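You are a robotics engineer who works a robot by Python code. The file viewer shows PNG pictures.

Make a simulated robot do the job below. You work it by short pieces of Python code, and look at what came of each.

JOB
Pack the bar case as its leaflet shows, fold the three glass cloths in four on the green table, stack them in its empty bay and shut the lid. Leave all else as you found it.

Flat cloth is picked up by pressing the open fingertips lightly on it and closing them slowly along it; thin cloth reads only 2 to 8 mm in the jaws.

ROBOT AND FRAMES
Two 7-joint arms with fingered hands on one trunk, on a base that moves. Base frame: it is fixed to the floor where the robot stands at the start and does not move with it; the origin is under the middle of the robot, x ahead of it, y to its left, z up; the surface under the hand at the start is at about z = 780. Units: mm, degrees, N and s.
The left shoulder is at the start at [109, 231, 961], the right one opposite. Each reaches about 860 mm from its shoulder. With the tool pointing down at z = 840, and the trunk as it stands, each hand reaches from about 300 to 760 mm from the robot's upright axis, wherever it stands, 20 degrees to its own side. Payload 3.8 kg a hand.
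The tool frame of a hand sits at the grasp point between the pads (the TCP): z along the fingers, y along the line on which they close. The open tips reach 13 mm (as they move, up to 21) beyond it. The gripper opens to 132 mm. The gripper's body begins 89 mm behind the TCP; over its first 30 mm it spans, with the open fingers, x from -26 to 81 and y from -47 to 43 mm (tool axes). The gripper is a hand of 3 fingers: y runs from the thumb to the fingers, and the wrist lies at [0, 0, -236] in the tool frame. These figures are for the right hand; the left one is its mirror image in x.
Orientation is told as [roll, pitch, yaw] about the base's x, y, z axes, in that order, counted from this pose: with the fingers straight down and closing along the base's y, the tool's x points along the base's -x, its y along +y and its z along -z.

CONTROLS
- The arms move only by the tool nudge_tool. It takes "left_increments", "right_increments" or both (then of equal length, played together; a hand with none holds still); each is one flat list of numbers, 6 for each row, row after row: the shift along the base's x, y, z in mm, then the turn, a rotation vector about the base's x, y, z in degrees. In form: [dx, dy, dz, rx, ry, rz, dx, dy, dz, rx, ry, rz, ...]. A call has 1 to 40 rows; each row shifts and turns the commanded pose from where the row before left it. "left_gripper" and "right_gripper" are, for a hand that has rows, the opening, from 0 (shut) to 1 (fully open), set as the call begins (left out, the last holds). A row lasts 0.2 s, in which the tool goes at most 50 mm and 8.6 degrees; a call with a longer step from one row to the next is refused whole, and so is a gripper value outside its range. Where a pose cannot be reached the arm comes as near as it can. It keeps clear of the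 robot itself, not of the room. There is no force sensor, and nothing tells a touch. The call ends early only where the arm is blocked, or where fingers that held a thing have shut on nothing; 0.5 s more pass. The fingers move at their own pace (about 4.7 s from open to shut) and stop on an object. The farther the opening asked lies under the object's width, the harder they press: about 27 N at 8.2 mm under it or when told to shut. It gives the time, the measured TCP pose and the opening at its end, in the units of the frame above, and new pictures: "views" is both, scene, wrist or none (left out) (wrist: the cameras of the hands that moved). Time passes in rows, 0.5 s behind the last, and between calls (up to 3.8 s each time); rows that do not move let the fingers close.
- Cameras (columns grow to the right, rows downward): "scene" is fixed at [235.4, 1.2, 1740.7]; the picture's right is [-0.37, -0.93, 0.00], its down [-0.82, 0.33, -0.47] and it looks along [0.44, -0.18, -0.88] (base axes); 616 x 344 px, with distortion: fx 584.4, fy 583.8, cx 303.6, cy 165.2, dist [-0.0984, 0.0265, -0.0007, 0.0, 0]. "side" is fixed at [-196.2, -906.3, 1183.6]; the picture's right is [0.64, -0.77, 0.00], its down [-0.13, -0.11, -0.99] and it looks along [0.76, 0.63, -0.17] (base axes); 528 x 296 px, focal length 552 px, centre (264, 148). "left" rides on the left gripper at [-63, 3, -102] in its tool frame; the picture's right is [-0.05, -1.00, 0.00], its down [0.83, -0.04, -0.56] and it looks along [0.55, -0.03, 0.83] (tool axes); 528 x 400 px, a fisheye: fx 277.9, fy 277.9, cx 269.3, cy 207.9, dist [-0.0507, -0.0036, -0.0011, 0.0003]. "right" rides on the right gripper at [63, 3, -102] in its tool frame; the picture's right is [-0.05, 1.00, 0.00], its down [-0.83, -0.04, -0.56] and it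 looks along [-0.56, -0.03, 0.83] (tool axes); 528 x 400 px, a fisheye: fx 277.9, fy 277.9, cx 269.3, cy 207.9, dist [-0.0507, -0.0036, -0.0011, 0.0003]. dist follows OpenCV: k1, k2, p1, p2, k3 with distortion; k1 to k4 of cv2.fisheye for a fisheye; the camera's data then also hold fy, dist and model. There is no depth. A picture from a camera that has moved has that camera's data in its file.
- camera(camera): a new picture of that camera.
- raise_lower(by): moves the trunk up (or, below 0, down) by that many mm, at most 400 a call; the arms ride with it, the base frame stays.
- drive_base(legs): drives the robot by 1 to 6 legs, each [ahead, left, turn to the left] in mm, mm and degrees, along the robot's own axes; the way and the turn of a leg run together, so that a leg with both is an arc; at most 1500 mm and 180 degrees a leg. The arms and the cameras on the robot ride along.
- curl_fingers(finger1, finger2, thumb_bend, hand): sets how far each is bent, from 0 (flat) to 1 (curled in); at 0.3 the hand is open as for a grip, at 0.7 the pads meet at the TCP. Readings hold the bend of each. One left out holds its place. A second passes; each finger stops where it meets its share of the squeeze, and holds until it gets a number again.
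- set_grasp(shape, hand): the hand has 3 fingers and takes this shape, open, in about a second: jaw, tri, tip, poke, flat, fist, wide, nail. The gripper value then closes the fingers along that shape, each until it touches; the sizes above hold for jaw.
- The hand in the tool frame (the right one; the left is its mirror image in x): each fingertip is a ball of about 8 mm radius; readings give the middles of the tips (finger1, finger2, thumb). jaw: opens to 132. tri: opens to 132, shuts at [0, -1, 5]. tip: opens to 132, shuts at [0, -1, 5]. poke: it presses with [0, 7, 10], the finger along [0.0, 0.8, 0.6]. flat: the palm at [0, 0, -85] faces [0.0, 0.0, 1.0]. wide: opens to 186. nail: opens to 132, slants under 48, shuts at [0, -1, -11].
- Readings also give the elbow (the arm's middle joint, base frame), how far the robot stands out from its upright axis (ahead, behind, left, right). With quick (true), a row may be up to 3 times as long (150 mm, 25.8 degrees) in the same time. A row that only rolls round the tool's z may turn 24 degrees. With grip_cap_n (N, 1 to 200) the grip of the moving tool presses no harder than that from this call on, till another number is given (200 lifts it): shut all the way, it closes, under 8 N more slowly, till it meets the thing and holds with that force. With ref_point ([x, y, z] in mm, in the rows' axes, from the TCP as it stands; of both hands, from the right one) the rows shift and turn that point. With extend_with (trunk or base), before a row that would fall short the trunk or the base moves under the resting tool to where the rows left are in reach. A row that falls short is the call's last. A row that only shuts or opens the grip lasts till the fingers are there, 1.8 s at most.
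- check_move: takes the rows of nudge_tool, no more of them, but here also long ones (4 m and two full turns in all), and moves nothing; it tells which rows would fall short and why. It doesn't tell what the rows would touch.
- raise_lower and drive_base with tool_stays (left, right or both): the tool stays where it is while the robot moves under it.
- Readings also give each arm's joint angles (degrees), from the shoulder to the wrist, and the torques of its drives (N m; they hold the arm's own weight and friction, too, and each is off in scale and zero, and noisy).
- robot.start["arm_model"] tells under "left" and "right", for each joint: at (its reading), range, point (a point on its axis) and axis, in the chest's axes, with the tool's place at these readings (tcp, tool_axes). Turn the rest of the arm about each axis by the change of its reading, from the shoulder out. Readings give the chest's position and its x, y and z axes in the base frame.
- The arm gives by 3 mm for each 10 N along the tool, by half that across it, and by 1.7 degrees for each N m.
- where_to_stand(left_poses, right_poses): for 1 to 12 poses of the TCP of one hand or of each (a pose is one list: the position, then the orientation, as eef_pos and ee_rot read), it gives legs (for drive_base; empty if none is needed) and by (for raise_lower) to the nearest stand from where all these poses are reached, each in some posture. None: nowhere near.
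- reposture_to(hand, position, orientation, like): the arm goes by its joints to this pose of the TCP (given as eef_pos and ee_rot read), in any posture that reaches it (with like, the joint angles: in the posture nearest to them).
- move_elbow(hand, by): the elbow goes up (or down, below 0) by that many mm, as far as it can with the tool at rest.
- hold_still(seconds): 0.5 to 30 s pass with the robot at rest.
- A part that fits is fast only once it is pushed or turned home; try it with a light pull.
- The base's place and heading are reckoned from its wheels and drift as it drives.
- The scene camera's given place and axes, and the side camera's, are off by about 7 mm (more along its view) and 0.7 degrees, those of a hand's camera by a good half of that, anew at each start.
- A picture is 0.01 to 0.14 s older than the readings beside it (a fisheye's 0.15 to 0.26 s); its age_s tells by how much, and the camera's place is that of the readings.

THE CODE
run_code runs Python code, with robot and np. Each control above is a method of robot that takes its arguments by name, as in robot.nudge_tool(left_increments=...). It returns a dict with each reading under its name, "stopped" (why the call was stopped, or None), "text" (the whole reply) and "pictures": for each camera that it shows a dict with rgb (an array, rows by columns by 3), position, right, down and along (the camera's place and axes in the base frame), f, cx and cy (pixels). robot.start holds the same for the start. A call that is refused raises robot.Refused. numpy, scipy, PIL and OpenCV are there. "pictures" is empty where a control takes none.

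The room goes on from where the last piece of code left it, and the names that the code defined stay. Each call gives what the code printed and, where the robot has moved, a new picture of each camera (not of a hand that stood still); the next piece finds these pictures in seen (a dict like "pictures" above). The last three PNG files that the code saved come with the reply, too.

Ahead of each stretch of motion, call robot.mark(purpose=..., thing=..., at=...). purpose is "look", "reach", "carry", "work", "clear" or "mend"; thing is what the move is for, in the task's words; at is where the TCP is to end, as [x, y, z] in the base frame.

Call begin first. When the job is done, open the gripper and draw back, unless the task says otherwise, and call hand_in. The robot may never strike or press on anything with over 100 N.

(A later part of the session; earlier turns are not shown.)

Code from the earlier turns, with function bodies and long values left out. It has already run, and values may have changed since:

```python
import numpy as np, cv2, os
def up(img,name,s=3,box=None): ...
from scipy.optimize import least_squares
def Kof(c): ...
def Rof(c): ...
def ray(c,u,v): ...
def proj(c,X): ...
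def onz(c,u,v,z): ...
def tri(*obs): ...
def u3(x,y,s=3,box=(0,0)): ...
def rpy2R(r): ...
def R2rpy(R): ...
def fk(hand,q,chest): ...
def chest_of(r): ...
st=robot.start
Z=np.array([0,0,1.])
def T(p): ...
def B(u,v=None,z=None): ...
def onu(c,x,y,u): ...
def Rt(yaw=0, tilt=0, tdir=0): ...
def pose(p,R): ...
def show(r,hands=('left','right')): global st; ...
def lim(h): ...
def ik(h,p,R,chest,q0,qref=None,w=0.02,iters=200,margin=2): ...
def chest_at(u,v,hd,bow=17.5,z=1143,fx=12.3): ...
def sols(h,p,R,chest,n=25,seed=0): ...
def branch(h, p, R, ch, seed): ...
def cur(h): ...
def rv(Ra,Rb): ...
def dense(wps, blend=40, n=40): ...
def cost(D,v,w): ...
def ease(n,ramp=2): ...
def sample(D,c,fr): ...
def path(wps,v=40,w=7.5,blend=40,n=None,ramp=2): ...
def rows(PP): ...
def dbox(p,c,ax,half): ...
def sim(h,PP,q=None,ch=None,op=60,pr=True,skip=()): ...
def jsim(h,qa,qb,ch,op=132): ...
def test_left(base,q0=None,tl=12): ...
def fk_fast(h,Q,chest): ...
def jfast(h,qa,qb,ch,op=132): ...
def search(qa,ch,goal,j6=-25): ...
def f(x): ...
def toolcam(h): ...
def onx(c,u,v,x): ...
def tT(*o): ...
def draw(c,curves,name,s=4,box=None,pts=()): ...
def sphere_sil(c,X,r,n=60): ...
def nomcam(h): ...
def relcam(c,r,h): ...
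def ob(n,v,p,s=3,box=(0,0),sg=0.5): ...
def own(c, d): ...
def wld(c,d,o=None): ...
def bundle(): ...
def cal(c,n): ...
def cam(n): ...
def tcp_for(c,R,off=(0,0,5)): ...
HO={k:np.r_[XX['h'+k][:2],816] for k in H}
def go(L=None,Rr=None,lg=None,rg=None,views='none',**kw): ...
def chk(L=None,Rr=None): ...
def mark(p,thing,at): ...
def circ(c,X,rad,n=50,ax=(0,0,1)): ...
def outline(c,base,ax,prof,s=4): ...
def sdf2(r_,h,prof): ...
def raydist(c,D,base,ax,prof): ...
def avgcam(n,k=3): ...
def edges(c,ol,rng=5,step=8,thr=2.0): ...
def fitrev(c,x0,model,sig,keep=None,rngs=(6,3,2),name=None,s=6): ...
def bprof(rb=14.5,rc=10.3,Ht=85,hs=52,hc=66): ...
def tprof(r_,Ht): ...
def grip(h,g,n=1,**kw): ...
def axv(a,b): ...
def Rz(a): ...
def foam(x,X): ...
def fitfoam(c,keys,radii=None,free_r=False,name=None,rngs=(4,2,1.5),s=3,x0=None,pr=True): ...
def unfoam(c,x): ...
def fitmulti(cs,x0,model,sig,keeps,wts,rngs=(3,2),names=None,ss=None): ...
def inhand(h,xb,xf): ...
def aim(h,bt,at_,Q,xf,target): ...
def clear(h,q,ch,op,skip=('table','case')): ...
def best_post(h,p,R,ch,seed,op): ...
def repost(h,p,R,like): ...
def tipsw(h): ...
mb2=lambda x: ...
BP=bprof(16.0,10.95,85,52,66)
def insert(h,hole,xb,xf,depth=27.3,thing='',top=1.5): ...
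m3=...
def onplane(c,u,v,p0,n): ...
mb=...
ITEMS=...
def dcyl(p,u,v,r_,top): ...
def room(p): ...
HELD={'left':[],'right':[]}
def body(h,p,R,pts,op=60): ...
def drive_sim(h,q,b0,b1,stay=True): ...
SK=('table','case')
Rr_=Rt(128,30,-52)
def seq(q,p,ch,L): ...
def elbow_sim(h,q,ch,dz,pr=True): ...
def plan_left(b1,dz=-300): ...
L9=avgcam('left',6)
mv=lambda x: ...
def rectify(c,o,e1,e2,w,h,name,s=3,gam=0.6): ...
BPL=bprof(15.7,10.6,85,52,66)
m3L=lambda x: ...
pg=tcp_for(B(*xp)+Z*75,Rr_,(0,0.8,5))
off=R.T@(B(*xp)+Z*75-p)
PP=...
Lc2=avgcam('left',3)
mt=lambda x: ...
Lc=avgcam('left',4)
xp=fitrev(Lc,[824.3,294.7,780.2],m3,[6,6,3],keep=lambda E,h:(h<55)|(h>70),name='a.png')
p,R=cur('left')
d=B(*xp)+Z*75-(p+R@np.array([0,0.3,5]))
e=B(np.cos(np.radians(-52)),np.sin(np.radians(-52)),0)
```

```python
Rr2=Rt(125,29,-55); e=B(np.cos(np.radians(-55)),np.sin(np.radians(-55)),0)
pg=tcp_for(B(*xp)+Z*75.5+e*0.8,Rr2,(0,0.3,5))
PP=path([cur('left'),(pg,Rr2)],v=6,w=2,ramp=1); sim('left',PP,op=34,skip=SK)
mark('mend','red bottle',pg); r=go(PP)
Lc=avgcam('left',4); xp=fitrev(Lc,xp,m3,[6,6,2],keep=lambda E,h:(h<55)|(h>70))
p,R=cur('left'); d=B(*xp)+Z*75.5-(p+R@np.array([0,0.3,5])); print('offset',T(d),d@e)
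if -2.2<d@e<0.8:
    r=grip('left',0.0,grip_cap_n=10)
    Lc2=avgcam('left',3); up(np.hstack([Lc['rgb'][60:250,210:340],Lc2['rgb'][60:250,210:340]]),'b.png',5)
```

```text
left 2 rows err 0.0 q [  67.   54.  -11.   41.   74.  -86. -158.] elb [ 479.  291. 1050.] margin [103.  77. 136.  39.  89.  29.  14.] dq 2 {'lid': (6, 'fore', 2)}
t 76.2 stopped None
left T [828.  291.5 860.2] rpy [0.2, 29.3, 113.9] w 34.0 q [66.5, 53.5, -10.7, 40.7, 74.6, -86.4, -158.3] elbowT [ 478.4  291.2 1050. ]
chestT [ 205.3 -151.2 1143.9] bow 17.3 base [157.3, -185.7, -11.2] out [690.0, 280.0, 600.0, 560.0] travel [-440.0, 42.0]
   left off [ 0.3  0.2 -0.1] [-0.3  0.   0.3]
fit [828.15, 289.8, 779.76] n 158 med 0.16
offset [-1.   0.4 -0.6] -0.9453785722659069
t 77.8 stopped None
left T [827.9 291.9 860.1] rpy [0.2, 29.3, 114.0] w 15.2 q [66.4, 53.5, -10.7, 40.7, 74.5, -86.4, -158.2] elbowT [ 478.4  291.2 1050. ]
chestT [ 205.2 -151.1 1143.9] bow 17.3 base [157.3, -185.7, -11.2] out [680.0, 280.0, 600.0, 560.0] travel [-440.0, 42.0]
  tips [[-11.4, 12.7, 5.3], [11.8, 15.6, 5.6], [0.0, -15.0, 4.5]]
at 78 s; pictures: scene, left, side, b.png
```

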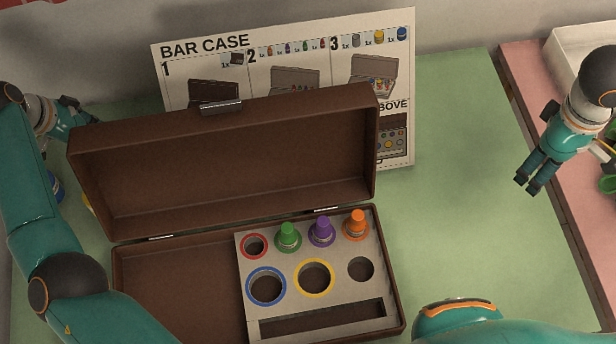

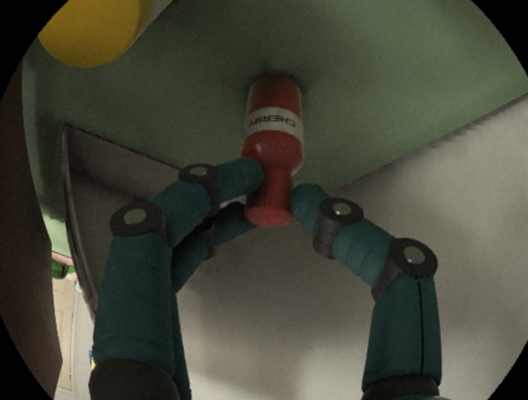

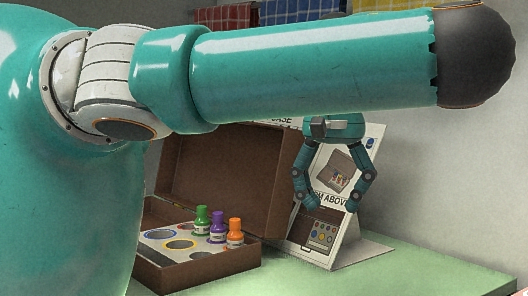

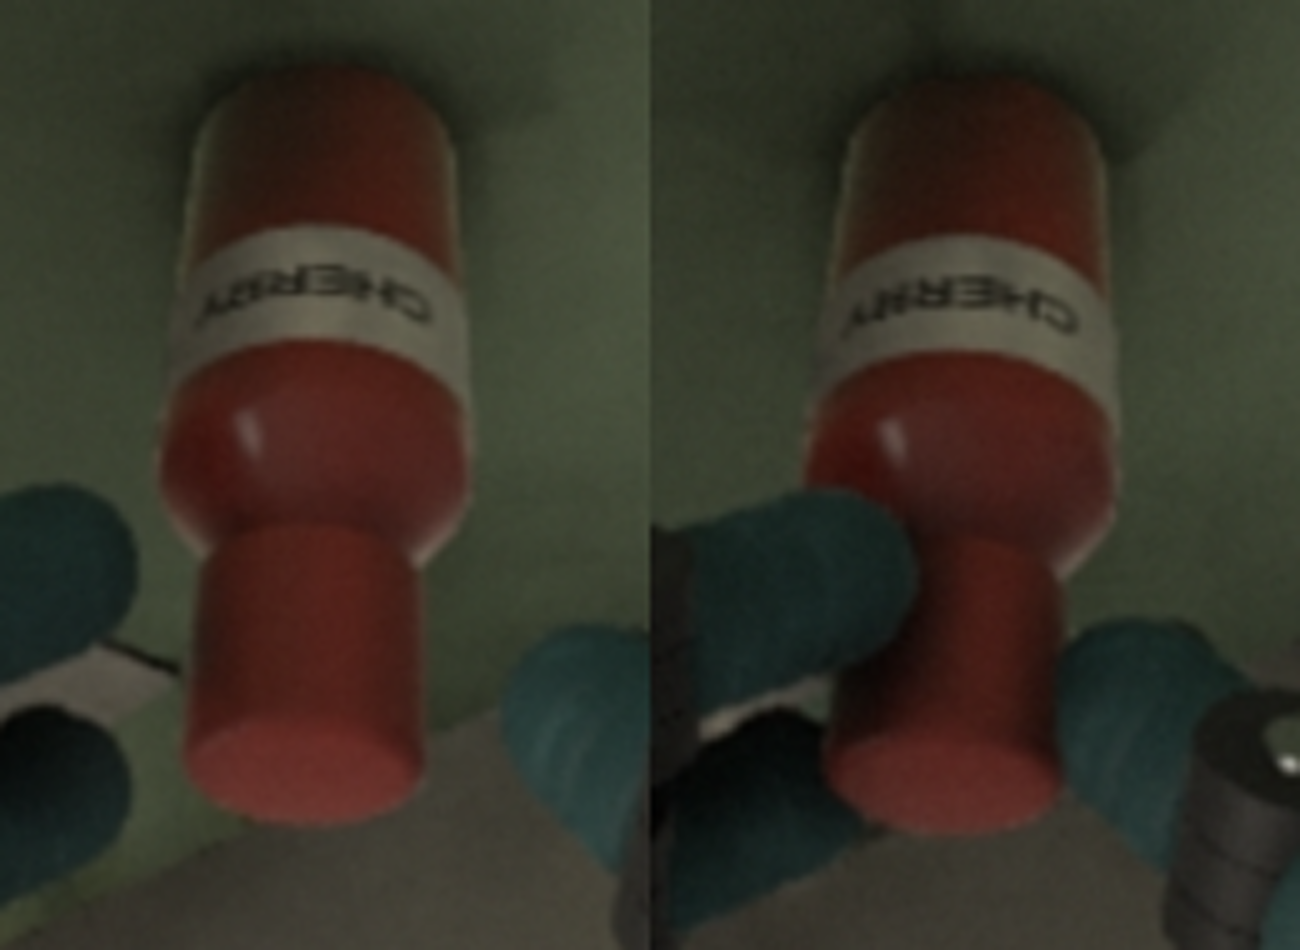

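```python
p,R=cur('left'); bt=R.T@(B(*xp)+e*1+Z*1-p)
HELD['left']=[(bt+R.T@Z*h,16) for h in(16,45)]
Rh=Rz(0)@R; ph=HO['red']+B(2,0,7)-Rh@bt
PP=path([(p,R),(p+B(-6,12,76),R,30),(B(778,368,938),Rz(18)@R,50),(B(590,372,940),Rz(25)@R,70),(ph+B(-20,50,35),Rh,40),(ph+B(-3,3,22),Rh,15),(ph,Rh)],v=35)
q=sim('left',PP,op=14,skip=('table',)); t=chk(PP)
if 'every row is in reach' in t:
    mark('carry','red bottle',ph); r=go(PP); print(q, st['left_fingertips'])
    Lc=avgcam('left'); sd=avgcam('side',3); sc=avgcam('scene',3); up(Lc['rgb'],'b.png',2.5)
```

```text
left 20 rows err 0.0 q [ 28.  64.  -3. 135.  76. -84. -92.] elb [325. 369. 999.] margin [ 69.  75. 110.   8.  76.  22.  15.] dq 10 {'lwall': (20, 'fore', 6), 'case': (-12, 'held', 20), 'lid': (12, 'fore', 1), 'yellow': (25, 'held', 7), 'blue': (34, 'held', 6), 'bg': (26, 'held', 20), 'bar': (35, 'held', 9)}
every row is in reach
left fingertips at the last pose, as now bent (base frame): [[569.0, -44.0, 892.0], [574.0, -65.0, 904.0], [598.0, -42.0, 899.0]]
t 82.2 stopped None
left T [581.3  70.6 902.9] rpy [-0.2, 29.3, 113.7] w 15.2 q [28.4, 65.1, -3.9, 135.3, 76.6, -82.9, -91.2] elbowT [ 325.6  371.3 1003.2]
chestT [ 205.7 -151.1 1143.4] bow 17.4 base [157.3, -185.7, -11.2] out [440.0, 280.0, 600.0, 560.0] travel [-440.0, 42.0]
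   left off [ 0.  -0.7  0.6] [ 0.1 -0.3 -0.1]
[ 28.1  64.1  -3.5 134.9  76.5 -83.7 -91.6] [[-11.4, 12.7, 5.3], [11.8, 15.6, 5.6], [0.0, -15.0, 4.5]]
at 82 s; pictures: scene, left, side, b.png
```

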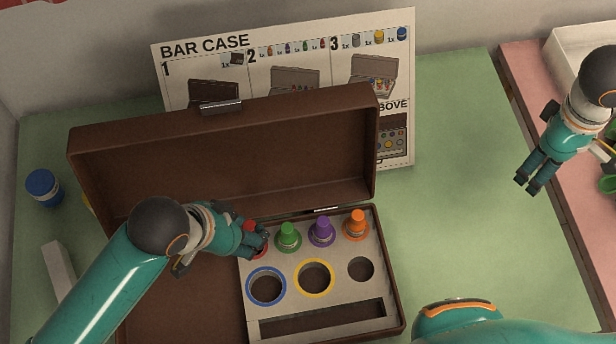

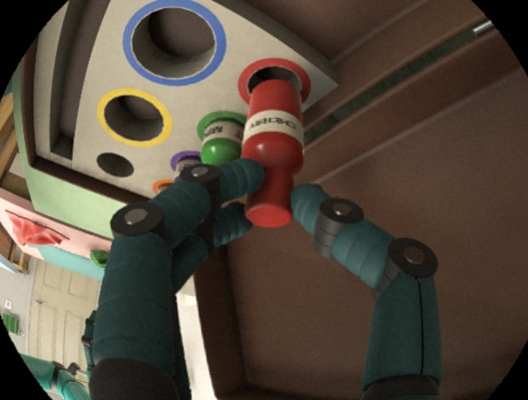

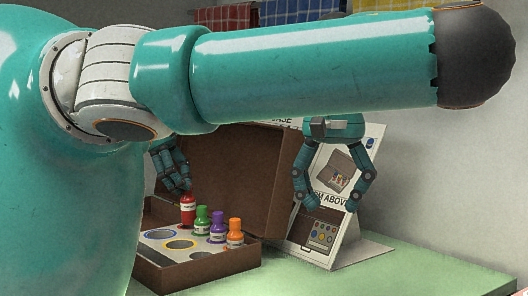

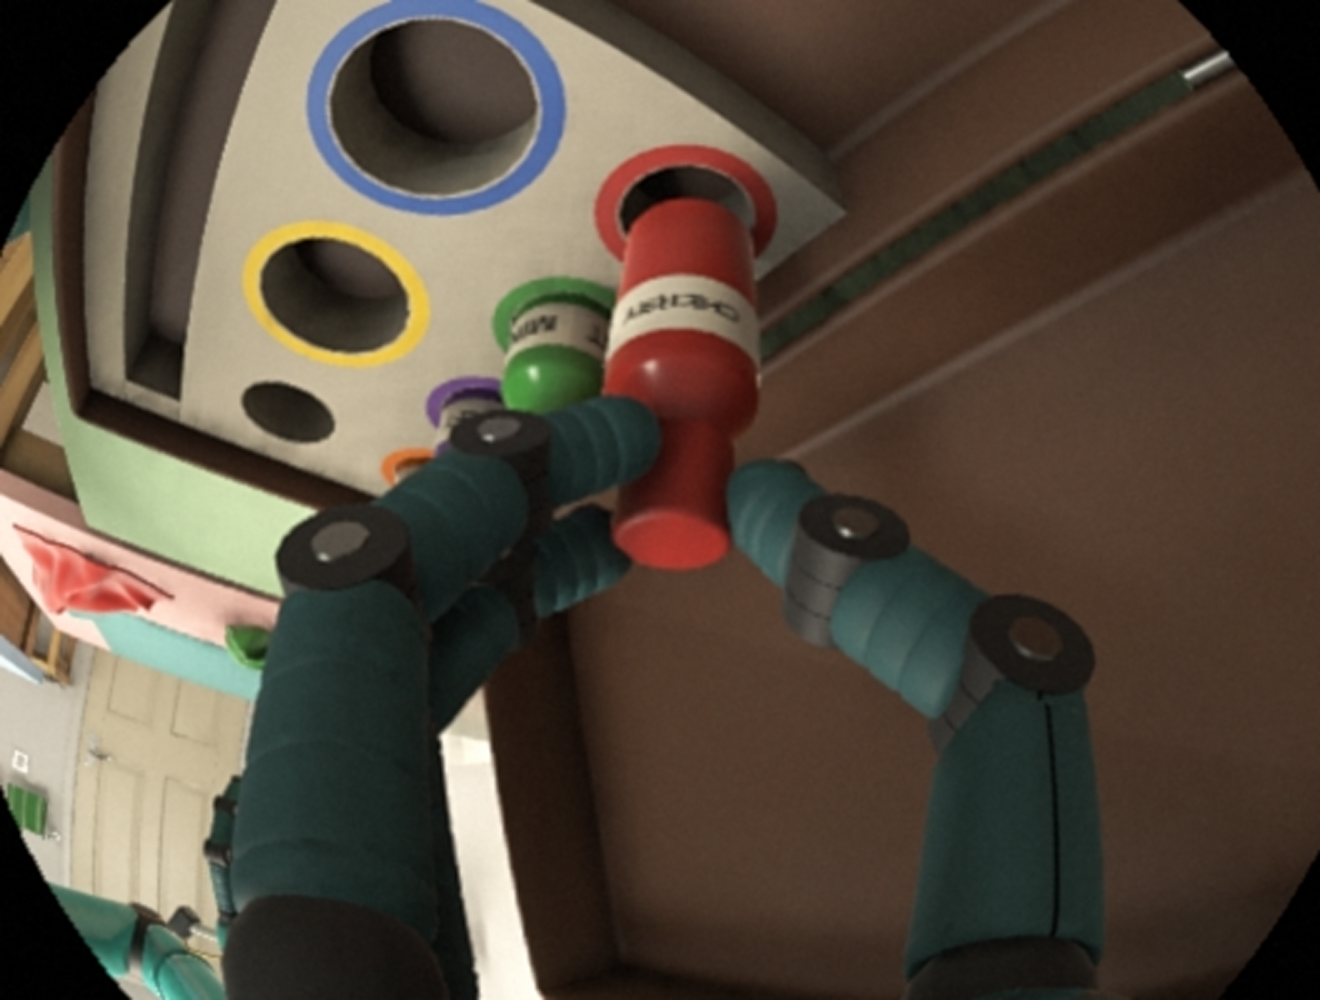

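```python
xf=fitfoam(Lc,['jig','yellow','blue','red'],x0=[2,-1,-1,0,0,0],name='b.png',rngs=(7,4,2,1.5))
p,R=cur('left'); b0=T(unfoam({**Lc,'position':p+R@bt},xf)['position']); print('expected',b0)
xb=fitmulti([unfoam(Lc,xf),sd],[*b0,0,0],mb,[5,5,2,3,3],[lambda E,h:(h<55)|(h>82),lambda E,h:(h<62)],[0.25,0.6],names=['a.png','c.png'],ss=[6,12],rngs=(4,2,2))
print('hole',T(HO['red']))
```

```text
foam [2.77, -1.33, -1.61, -0.26, -0.05, -0.13, 21.7, 33.82, 33.64, 23.76] med 0.09
expected [579.3  69.4 825.1]
fit [582.66, 66.96, 824.39, -2.63, 0.78] [(130, 0.12), (70, 0.43)]
hole [580.1  68.3 816. ]
at 82 s; pictures: b.png, a.png, c.png
```

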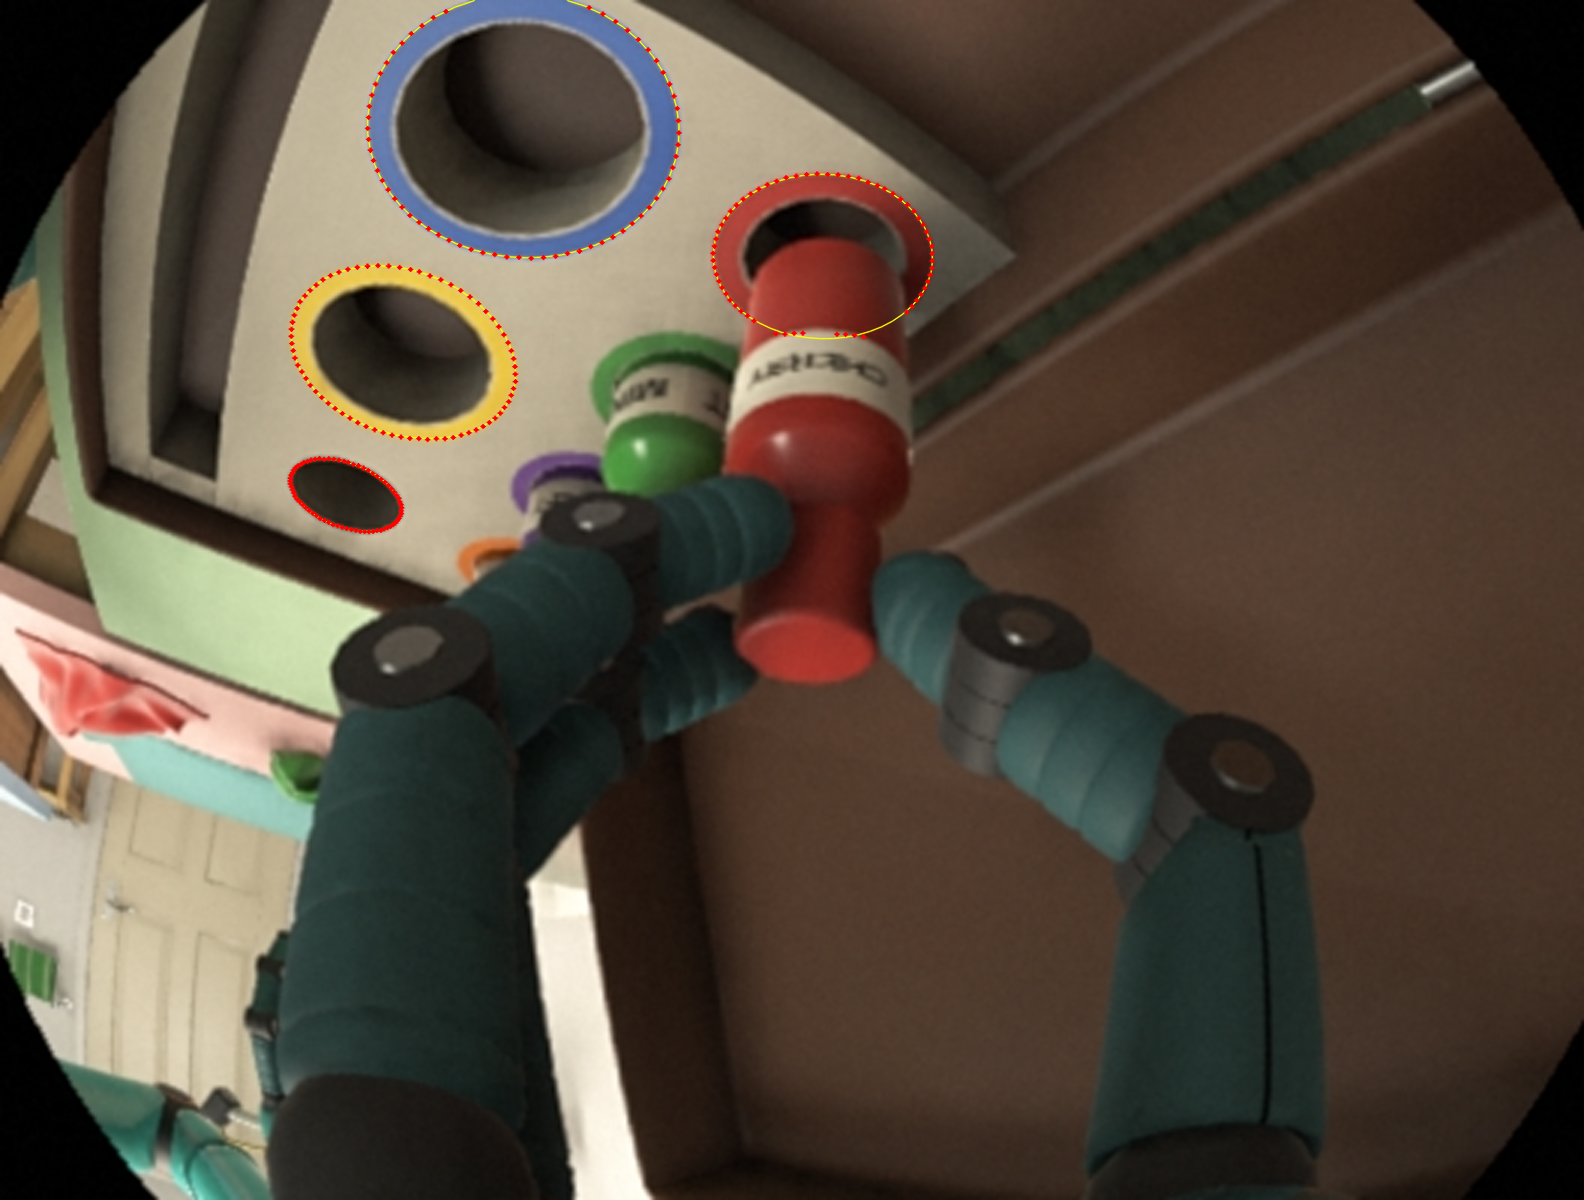

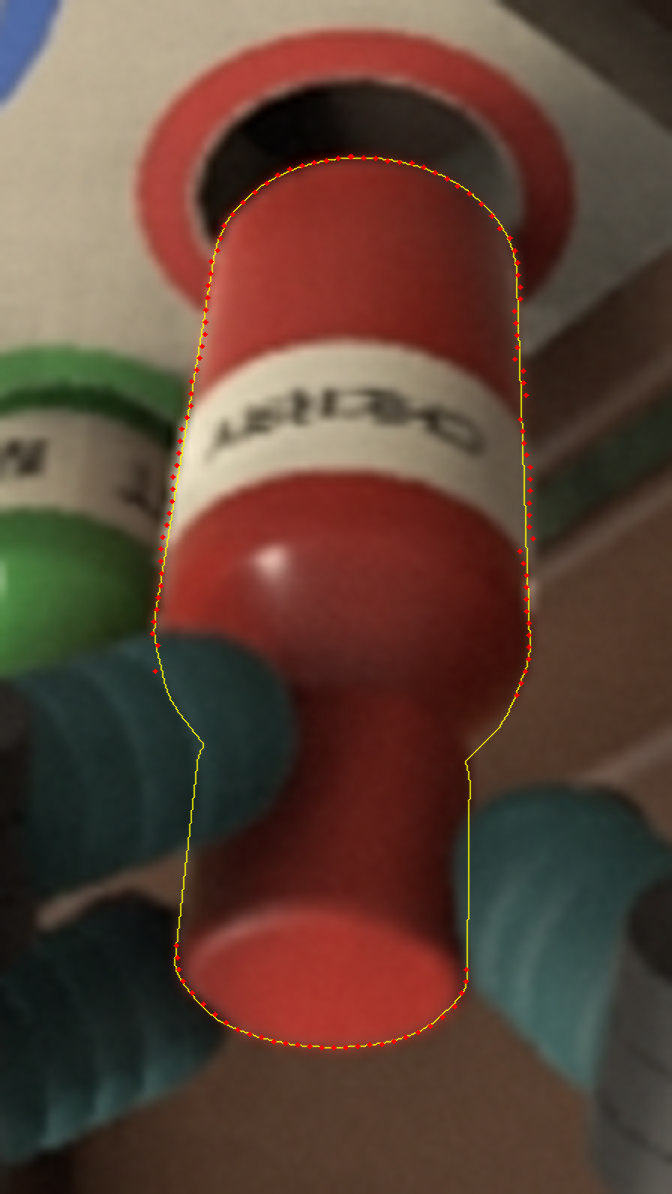

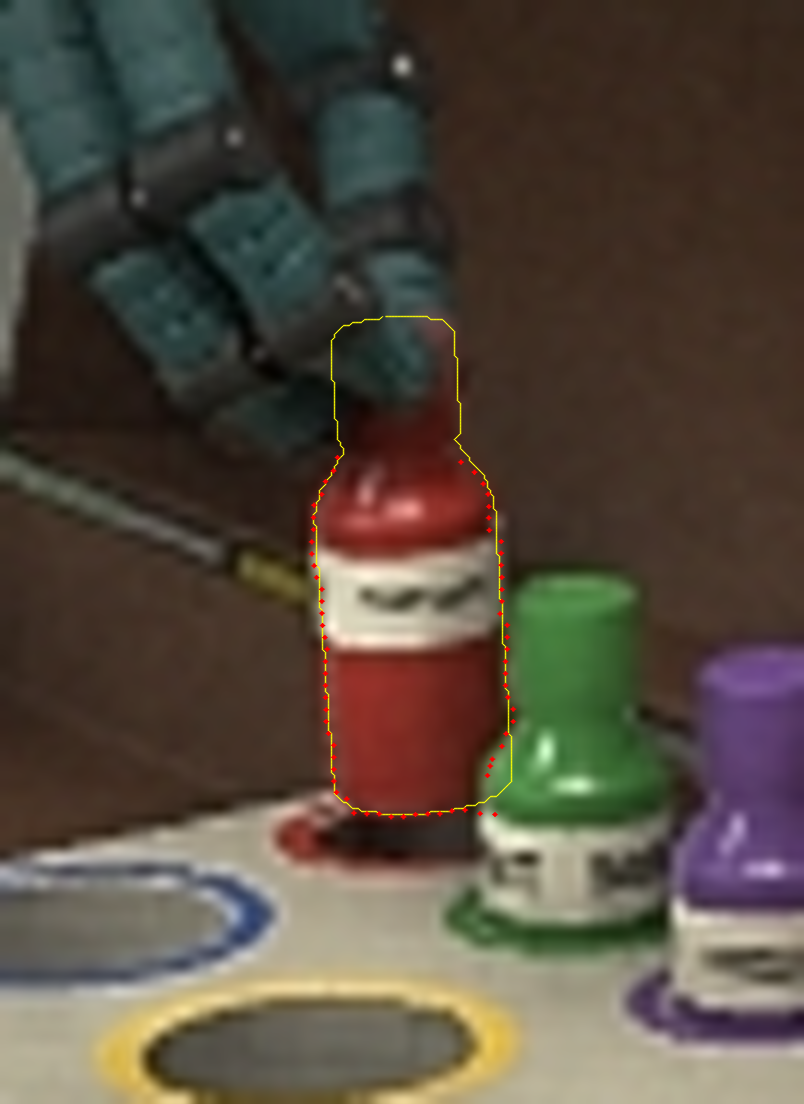

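```python
r=insert('left',HO['red'],xb,xf,thing='red bottle',depth=27)
Lc2=avgcam('left',2); sd=avgcam('side',2)
up(np.hstack([Lc['rgb'][50:240,210:340],Lc2['rgb'][50:240,210:340]]),'a.png',5)
draw(sd,[outline(sd,HO[k]-Z*27.5,Z,BP) for k in('green','red')],'c.png',12,(160,180,250,260))
print(st['left_fingertips'])
```

```text
corr [ 1.1  0.3 -6.7] [1.3 2.4 0. ]
t 84.3 stopped None
left T [583.   70.9 867.9] rpy [1.7, 27.2, 114.5] w 15.2 q [27.8, 63.4, -8.8, 132.2, 73.4, -81.6, -93.1] elbowT [323.5 365.8 991.9]
chestT [ 205.7 -151.1 1143.4] bow 17.4 base [157.3, -185.7, -11.2] out [440.0, 280.0, 600.0, 560.0] travel [-440.0, 42.0]
   left off [0.5 0.1 0.2] [-0.1 -0.  -0.1]
[[-11.4, 12.7, 5.3], [11.8, 15.6, 5.6], [0.0, -15.0, 4.5]]
at 84 s; pictures: scene, left, side, a.png, c.png
```

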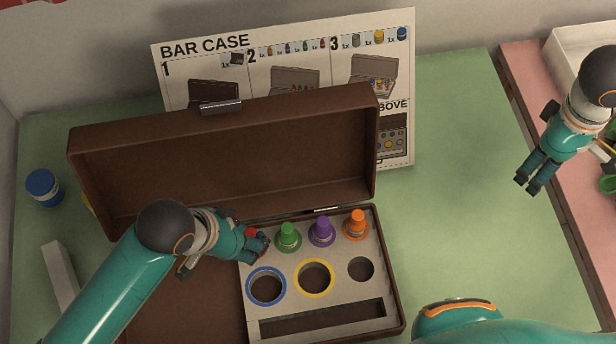

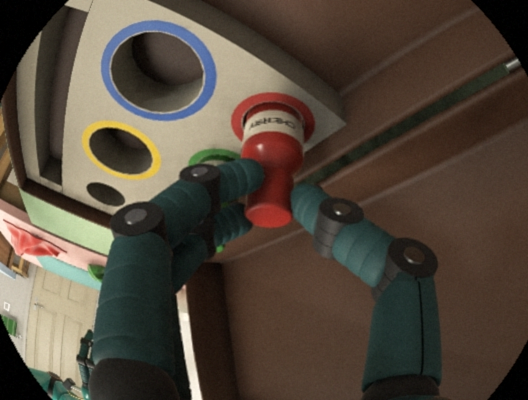

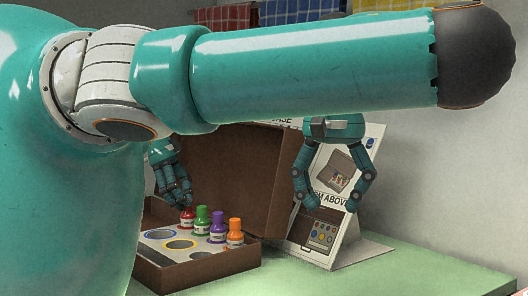

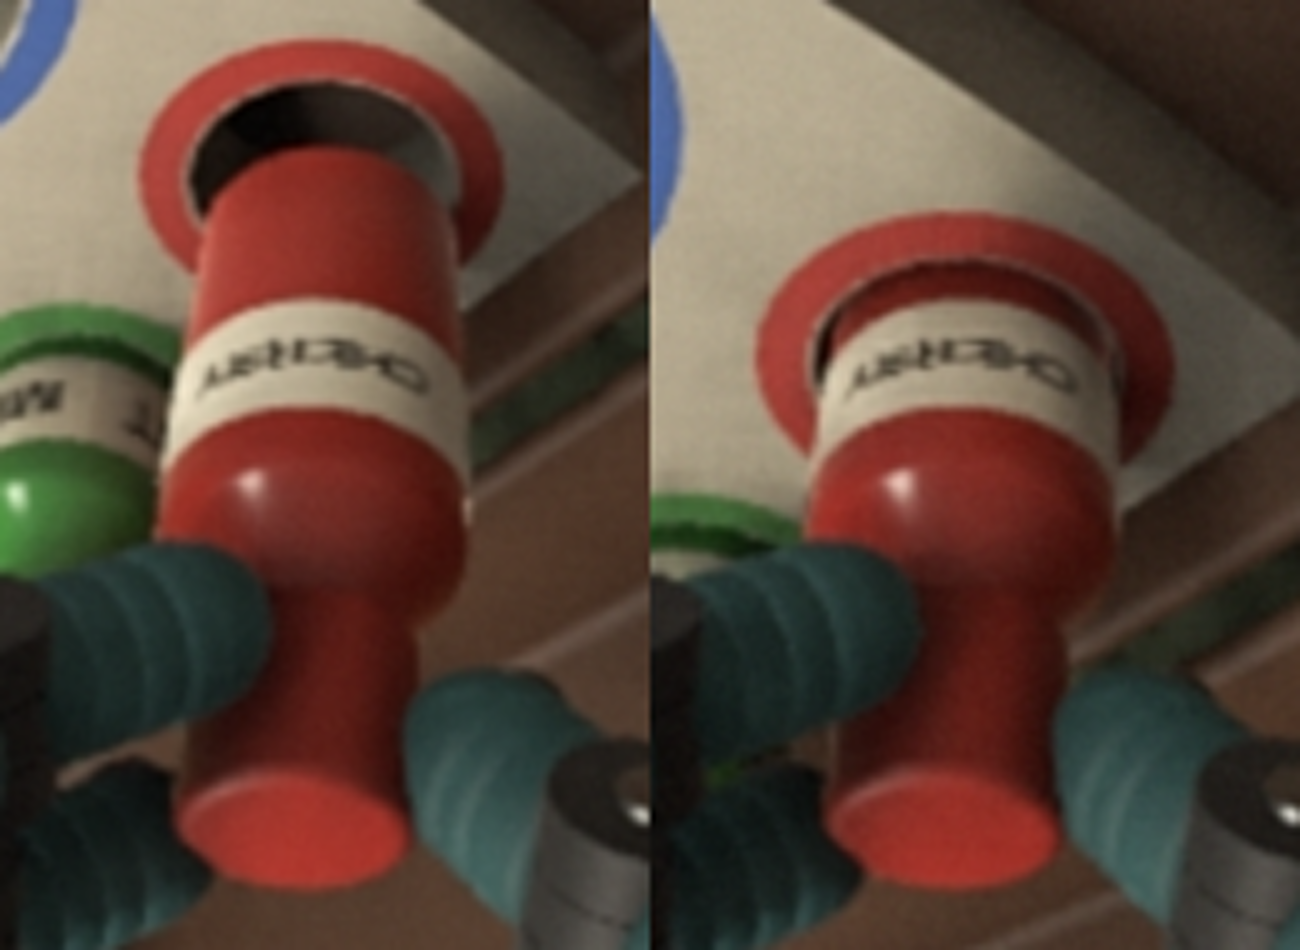

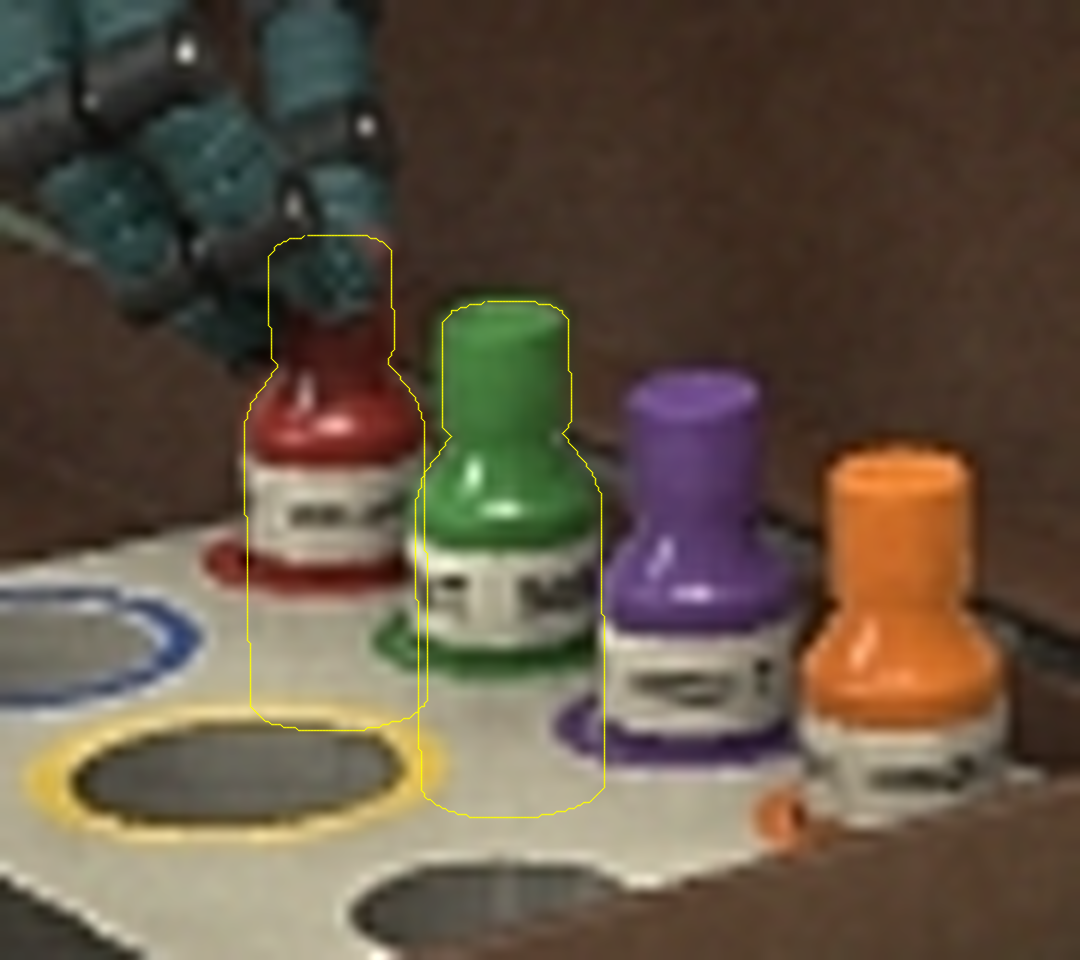

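```python
HELD['left']=[]; ITEMS['br']=(580,68,16,874)
mark('clear','red bottle',cur('left')[0]+Z*45)
r=grip('left',0.28)
p,R=cur('left'); Rj=Rt(232); pj=B(392.5,366.5,844)
PP=path([(p,R),(p+B(-14,18,50),R,30),(B(510,290,905),Rt(195),80),(pj+B(3,-2,42),Rj)])
q=sim('left',PP,op=62,skip=SK); t=chk(PP)
q2,p2=seq(q,PP[-1],chest_of(st),[('down',[(pj,Rj)],62),('jighole',[(pj+Z*76,Rj,30),(B(540,280,920),Rt(215),100),(B(525,-40,915),Rt(215),40),(B(508,-98,895),Rt(215)),(B(508,-98,850),Rt(215))],40)])
```

```text
t 85.5 stopped None
left T [582.9  71.3 867.7] rpy [1.7, 27.2, 114.5] w 37.3 q [27.7, 63.4, -8.7, 132.2, 73.4, -81.6, -93.2] elbowT [323.4 366.9 992. ]
chestT [ 205.7 -151.2 1143.4] bow 17.4 base [157.3, -185.7, -11.2] out [440.0, 280.0, 600.0, 560.0] travel [-440.0, 42.0]
  tips [[-11.8, 25.7, 5.3], [12.3, 25.2, 4.7], [-0.3, -27.1, 4.2]]
left 18 rows err 0.0 q [ -22.   59.   50.  128.   78. -110.  -30.] elb [ 112.  376. 1029.] margin [44. 70. 97.  8. 80.  5. 79.] dq 6 {'lwall': (40, 'upper', 11), 'lid': (8, 'fing', 1), 'jigger': (25, 'fing', 17), 'bg': (18, 'fing', 1), 'bar': (44, 'fing', 17), 'br': (13, 'fing', 1)}
every row is in reach
left fingertips at the last pose, as now bent (base frame): [[467.0, 251.0, 881.0], [486.0, 266.0, 881.0], [442.0, 299.0, 881.0]]
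down: left 2 rows err 0.0 q [ -22.   56.   44.  127.   72. -105.  -33.] elb [ 101.  366. 1015.] margin [ 44.  79. 100.  17.  89.   8. 139.] dq 3 {'jigger': (8, 'fing', 2), 'bar': (15, 'fing', 2)}
jighole: left 18 rows err 0.0 q [  70.   35.  -55.  128.   69. -110.   42.] elb [514. 186. 993.] margin [ 44.  57.  92.   8.  74.   0. 128.] dq 14 {'lwall': (36, 'upper', 6), 'jigger': (-2, 'fing', 1), 'bo': (16, 'fing', 18), 'bp': (30, 'fing', 14), 'bg': (31, 'fing', 13), 'bar': (27, 'fing', 1), 'br': (32, 'fing', 11)}
at 86 s; pictures: scene, left, side
```

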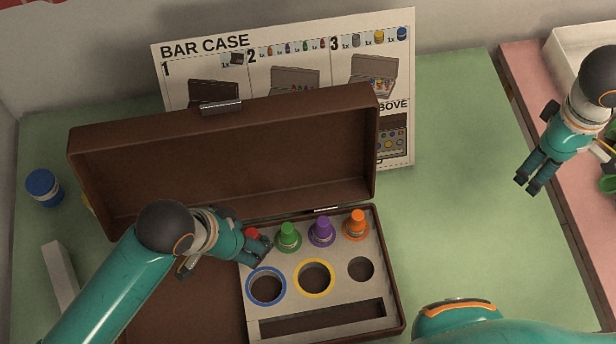

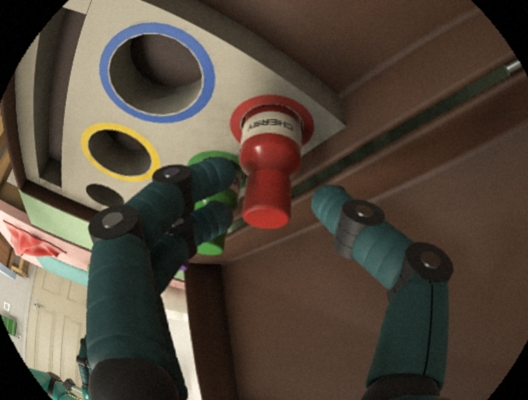

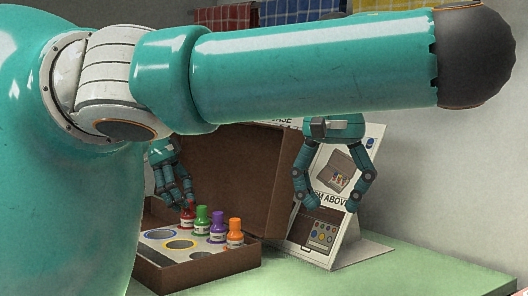

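```python
mark('reach','jigger',pj); r=go(PP,lg=0.47)
Lc=avgcam('left',3)
def jprof(r_,Ht): return [(0,r_-0.5),(0.5,r_),(Ht-0.3,r_),(Ht,r_-0.3)]
xj=fitrev(Lc,[392.5,366.5,20.5,67],lambda x:(B(x[0],x[1],780.5),Z,jprof(*x[2:])),[5,5,1.5,3],name='a.png',s=6)
```

```text
t 89.5 stopped None
left T [394.6 364.4 885.6] rpy [0.4, 0.0, -139.4] w 61.7 q [-32.9, 65.7, 51.1, 127.3, 82.6, -97.6, -28.0] elbowT [  97.7  387.1 1084.9]
chestT [ 205.3 -151.2 1144.3] bow 17.3 base [157.3, -185.7, -11.2] out [420.0, 280.0, 600.0, 560.0] travel [-440.0, 42.0]
   left off [-0.9 -0.1 -0.4] [-0.3 -0.3  0.1]
fit [390.08, 366.45, 19.51, 66.82] n 98 med 0.22
at 89 s; pictures: scene, left, side, a.png
```

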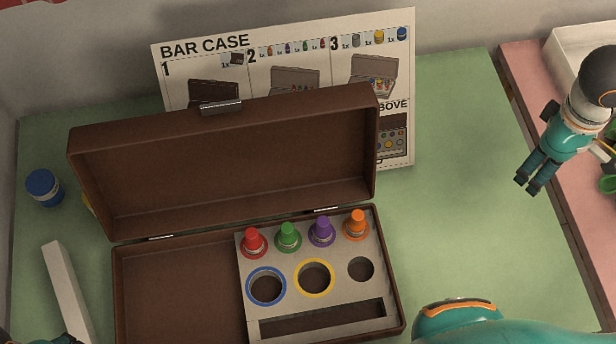

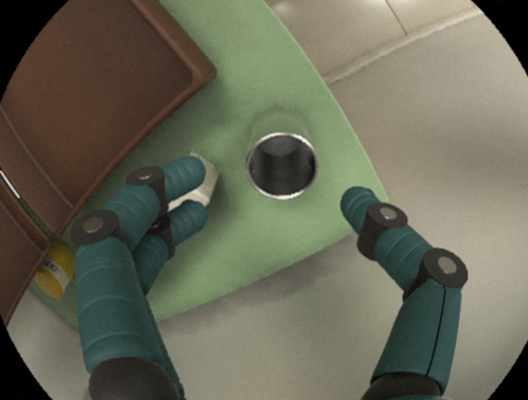

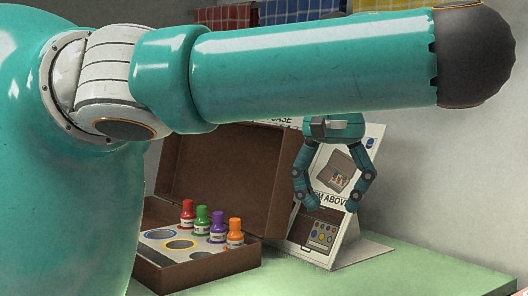

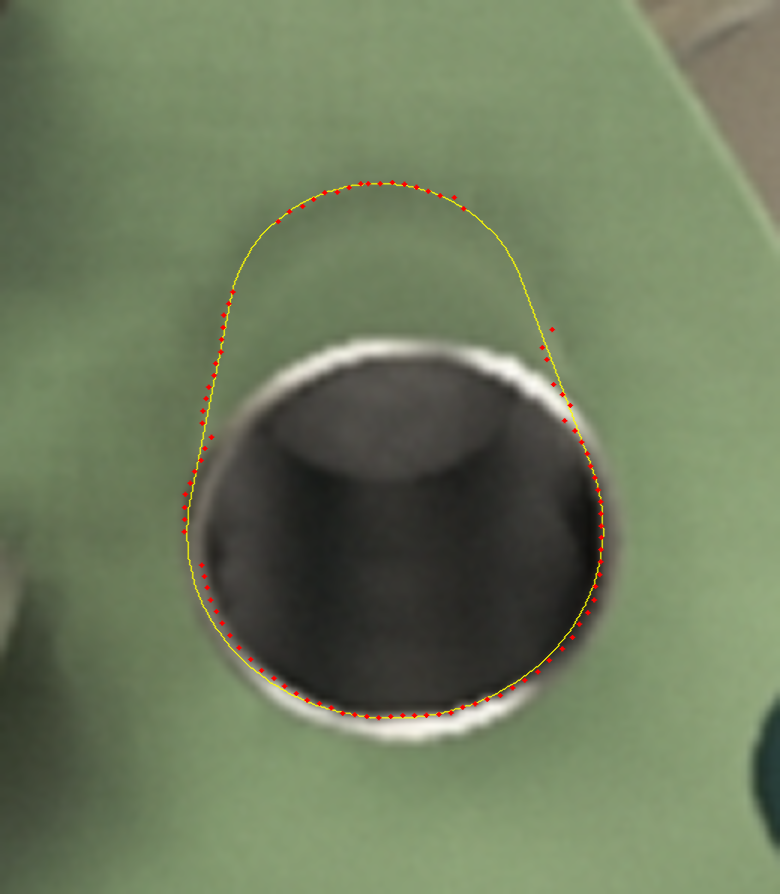

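```python
def fitcircs(c,x0,model,sig,rngs=(5,3,2),name=None,s=7,thr=2.0):
    # model(x) -> list of (centre, axis, radius, keep(points3d) or None)
    x=np.array(x0,float); x0=x.copy(); sig=np.array(sig,float); o=np.array(c['position'])
    for rg in rngs:
        Es=[]
        for C,ax,r_,keep in model(x):
            E=edges(c,circ(c,C,r_,360,ax),rg,4,thr)
            if keep is not None: E=E[keep(E)]
            Es.append((E,np.array([ray(c,*e) for e in E]).reshape(-1,3)))
        def res(x):
            out=[]
            for (C,ax,r_,_),(E,D) in zip(model(x),Es):
                X=o+D*((C-o)@ax/(D@ax))[:,None]; out.append((np.linalg.norm(X-C,axis=1)-r_)/0.2)
            return np.r_[np.concatenate(out),(x-x0)/sig]
        so=least_squares(res,x,loss='cauchy'); x=so.x
    print('circs',x.round(2).tolist(),[len(e[0]) for e in Es],'med %.2f'%(np.median(np.abs(so.fun))*0.2))
    if name:
        cs=[circ(c,C,r_,60,ax) for C,ax,r_,_ in model(x)]; al=np.vstack(cs); draw(c,cs,name,s,(*(al.min(0)-25),*(al.max(0)+25)),pts=[e[0] for e in Es if len(e[0])])
    return x
def jm(x):
    b=B(x[0],x[1],780.5); pc=proj(Lc,b+Z*x[3])
    return [(b+Z*67,Z,x[2],None),(b+Z*x[3],Z,x[2],lambda E:E[:,1]>pc[1]+8)]
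xj=fitcircs(Lc,[390,367.5,19,3],jm,[5,5,2,3],name='a.png',s=8)
b=B(xj[0],xj[1],780.5); draw(Lc,[outline(Lc,b,Z,jprof(20.8,67))],'b.png',8,(235,95,335,210))
```

```text
circs [389.6, 367.36, 18.84, 6.21] [90, 32] med 0.11
at 89 s; pictures: a.png, b.png
```

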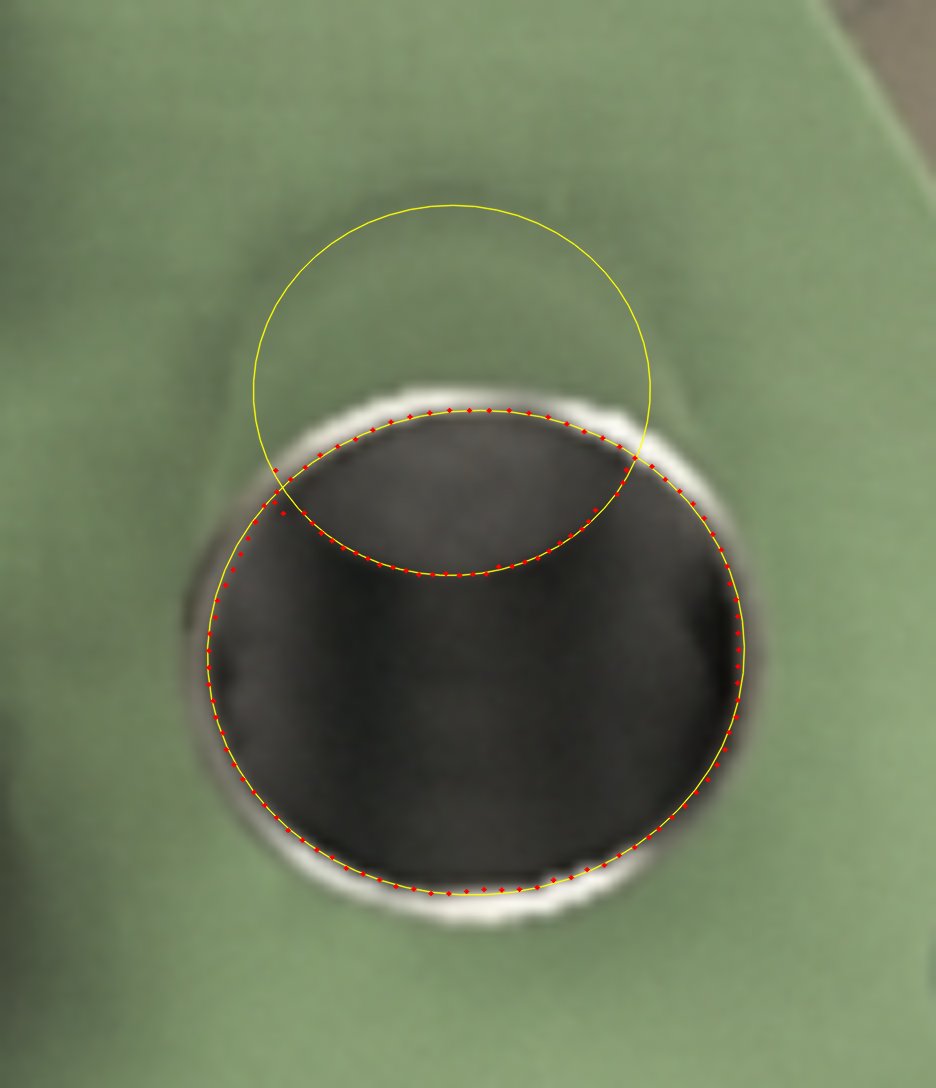

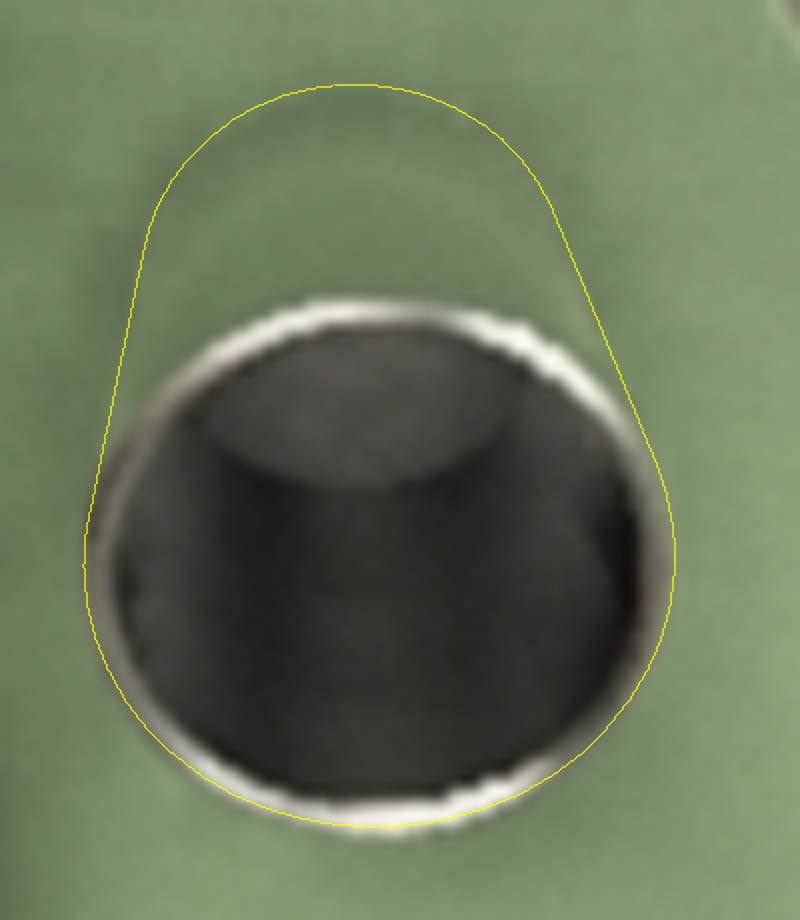

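```python
pg=tcp_for(B(xj[0],xj[1],838),Rj,(-1,0.8,5))
mark('reach','jigger',pg)
r=go(path([cur('left'),(pg+Z*22,Rj,10),(pg,Rj)],v=16,ramp=1))
Lc=avgcam('left',3); xj2=fitcircs(Lc,xj,jm,[3,3,0.3,2]); p,R=cur('left'); off=R.T@(B(xj2[0],xj2[1],838)-p); print('in tool',off)
if np.abs(off-[-1,0.8,5]).max()<3:
    r=grip('left',0.0,grip_cap_n=10)
    Lj0=avgcam('left',3); Lc=Lj0; xj3=fitcircs(Lc,xj2,jm,[3,3,0.3,2],name='a.png',rngs=(3,2))
    p,R=cur('left'); bt=R.T@(B(xj3[0],xj3[1],780.5)-p); btj=bt.copy(); atj=R.T@Z; pj0=(p,R)
    HELD['left']=[(bt+R.T@Z*h,21) for h in(21,45)]; ITEMS['jigger']=(0,0,0.1,0)
    Rh=Rz(-10)@R; ph=HO['jig']+B(2.5,-1.5,-1.5+7)-Rh@bt
    PP=path([(p,R),(p+Z*76,R,30),(B(540,280,922),Rz(-10)@R,100),(B(520,-40,915),Rh,40),(ph+B(0,3,22),Rh,15),(ph,Rh)],v=36)
    q=sim('left',PP,op=40,skip=('table',)); t=chk(PP)
```

```text
t 90.6 stopped None
left T [389.9 368.4 843.1] rpy [-0.2, -0.3, -139.6] w 61.7 q [-32.5, 64.0, 43.5, 125.6, 76.9, -92.8, -29.9] elbowT [  92.7  382.  1073.9]
chestT [ 205.4 -151.2 1144.3] bow 17.3 base [157.3, -185.7, -11.2] out [420.0, 280.0, 600.0, 560.0] travel [-440.0, 42.0]
   left off [ 0.3 -0.2  0.1] [-0.   0.4 -0.1]
circs [390.06, 364.72, 18.37, 7.24] [90, 30] med 0.12
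in tool [-2.8  2.4  5.1]
t 92.4 stopped None
left T [389.9 368.4 843.1] rpy [-0.2, -0.3, -139.6] w 35.0 q [-32.5, 64.0, 43.5, 125.6, 76.9, -92.8, -29.9] elbowT [  92.5  381.9 1073. ]
chestT [ 205.4 -151.2 1144.3] bow 17.3 base [157.3, -185.7, -11.2] out [420.0, 280.0, 600.0, 560.0] travel [-440.0, 42.0]
  tips [[-11.9, 25.4, 5.5], [12.3, 25.8, 4.7], [0.0, -25.1, 4.6]]
circs [390.09, 366.46, 18.71, 6.04] [90, 27] med 0.12
left 20 rows err 118.2 q [-66. 146.  84. 134.  93. -61.  39.] elb [ 452.  283. 1241.] margin [  0.   0.  60.  10.  51.  14. 133.] dq 21 {'lwall': (33, 'upper', 6), 'case': (-14, 'held', 20), 'bo': (19, 'fing', 20), 'bp': (25, 'held', 17), 'bg': (20, 'held', 15), 'bar': (27, 'held', 5), 'br': (19, 'held', 14)}
every row is in reach
left fingertips at the last pose, as now bent (base frame): [[483.0, -225.0, 879.0], [504.0, -214.0, 879.0], [468.0, -176.0, 880.0]]
at 92 s; pictures: scene, left, side, a.png
```

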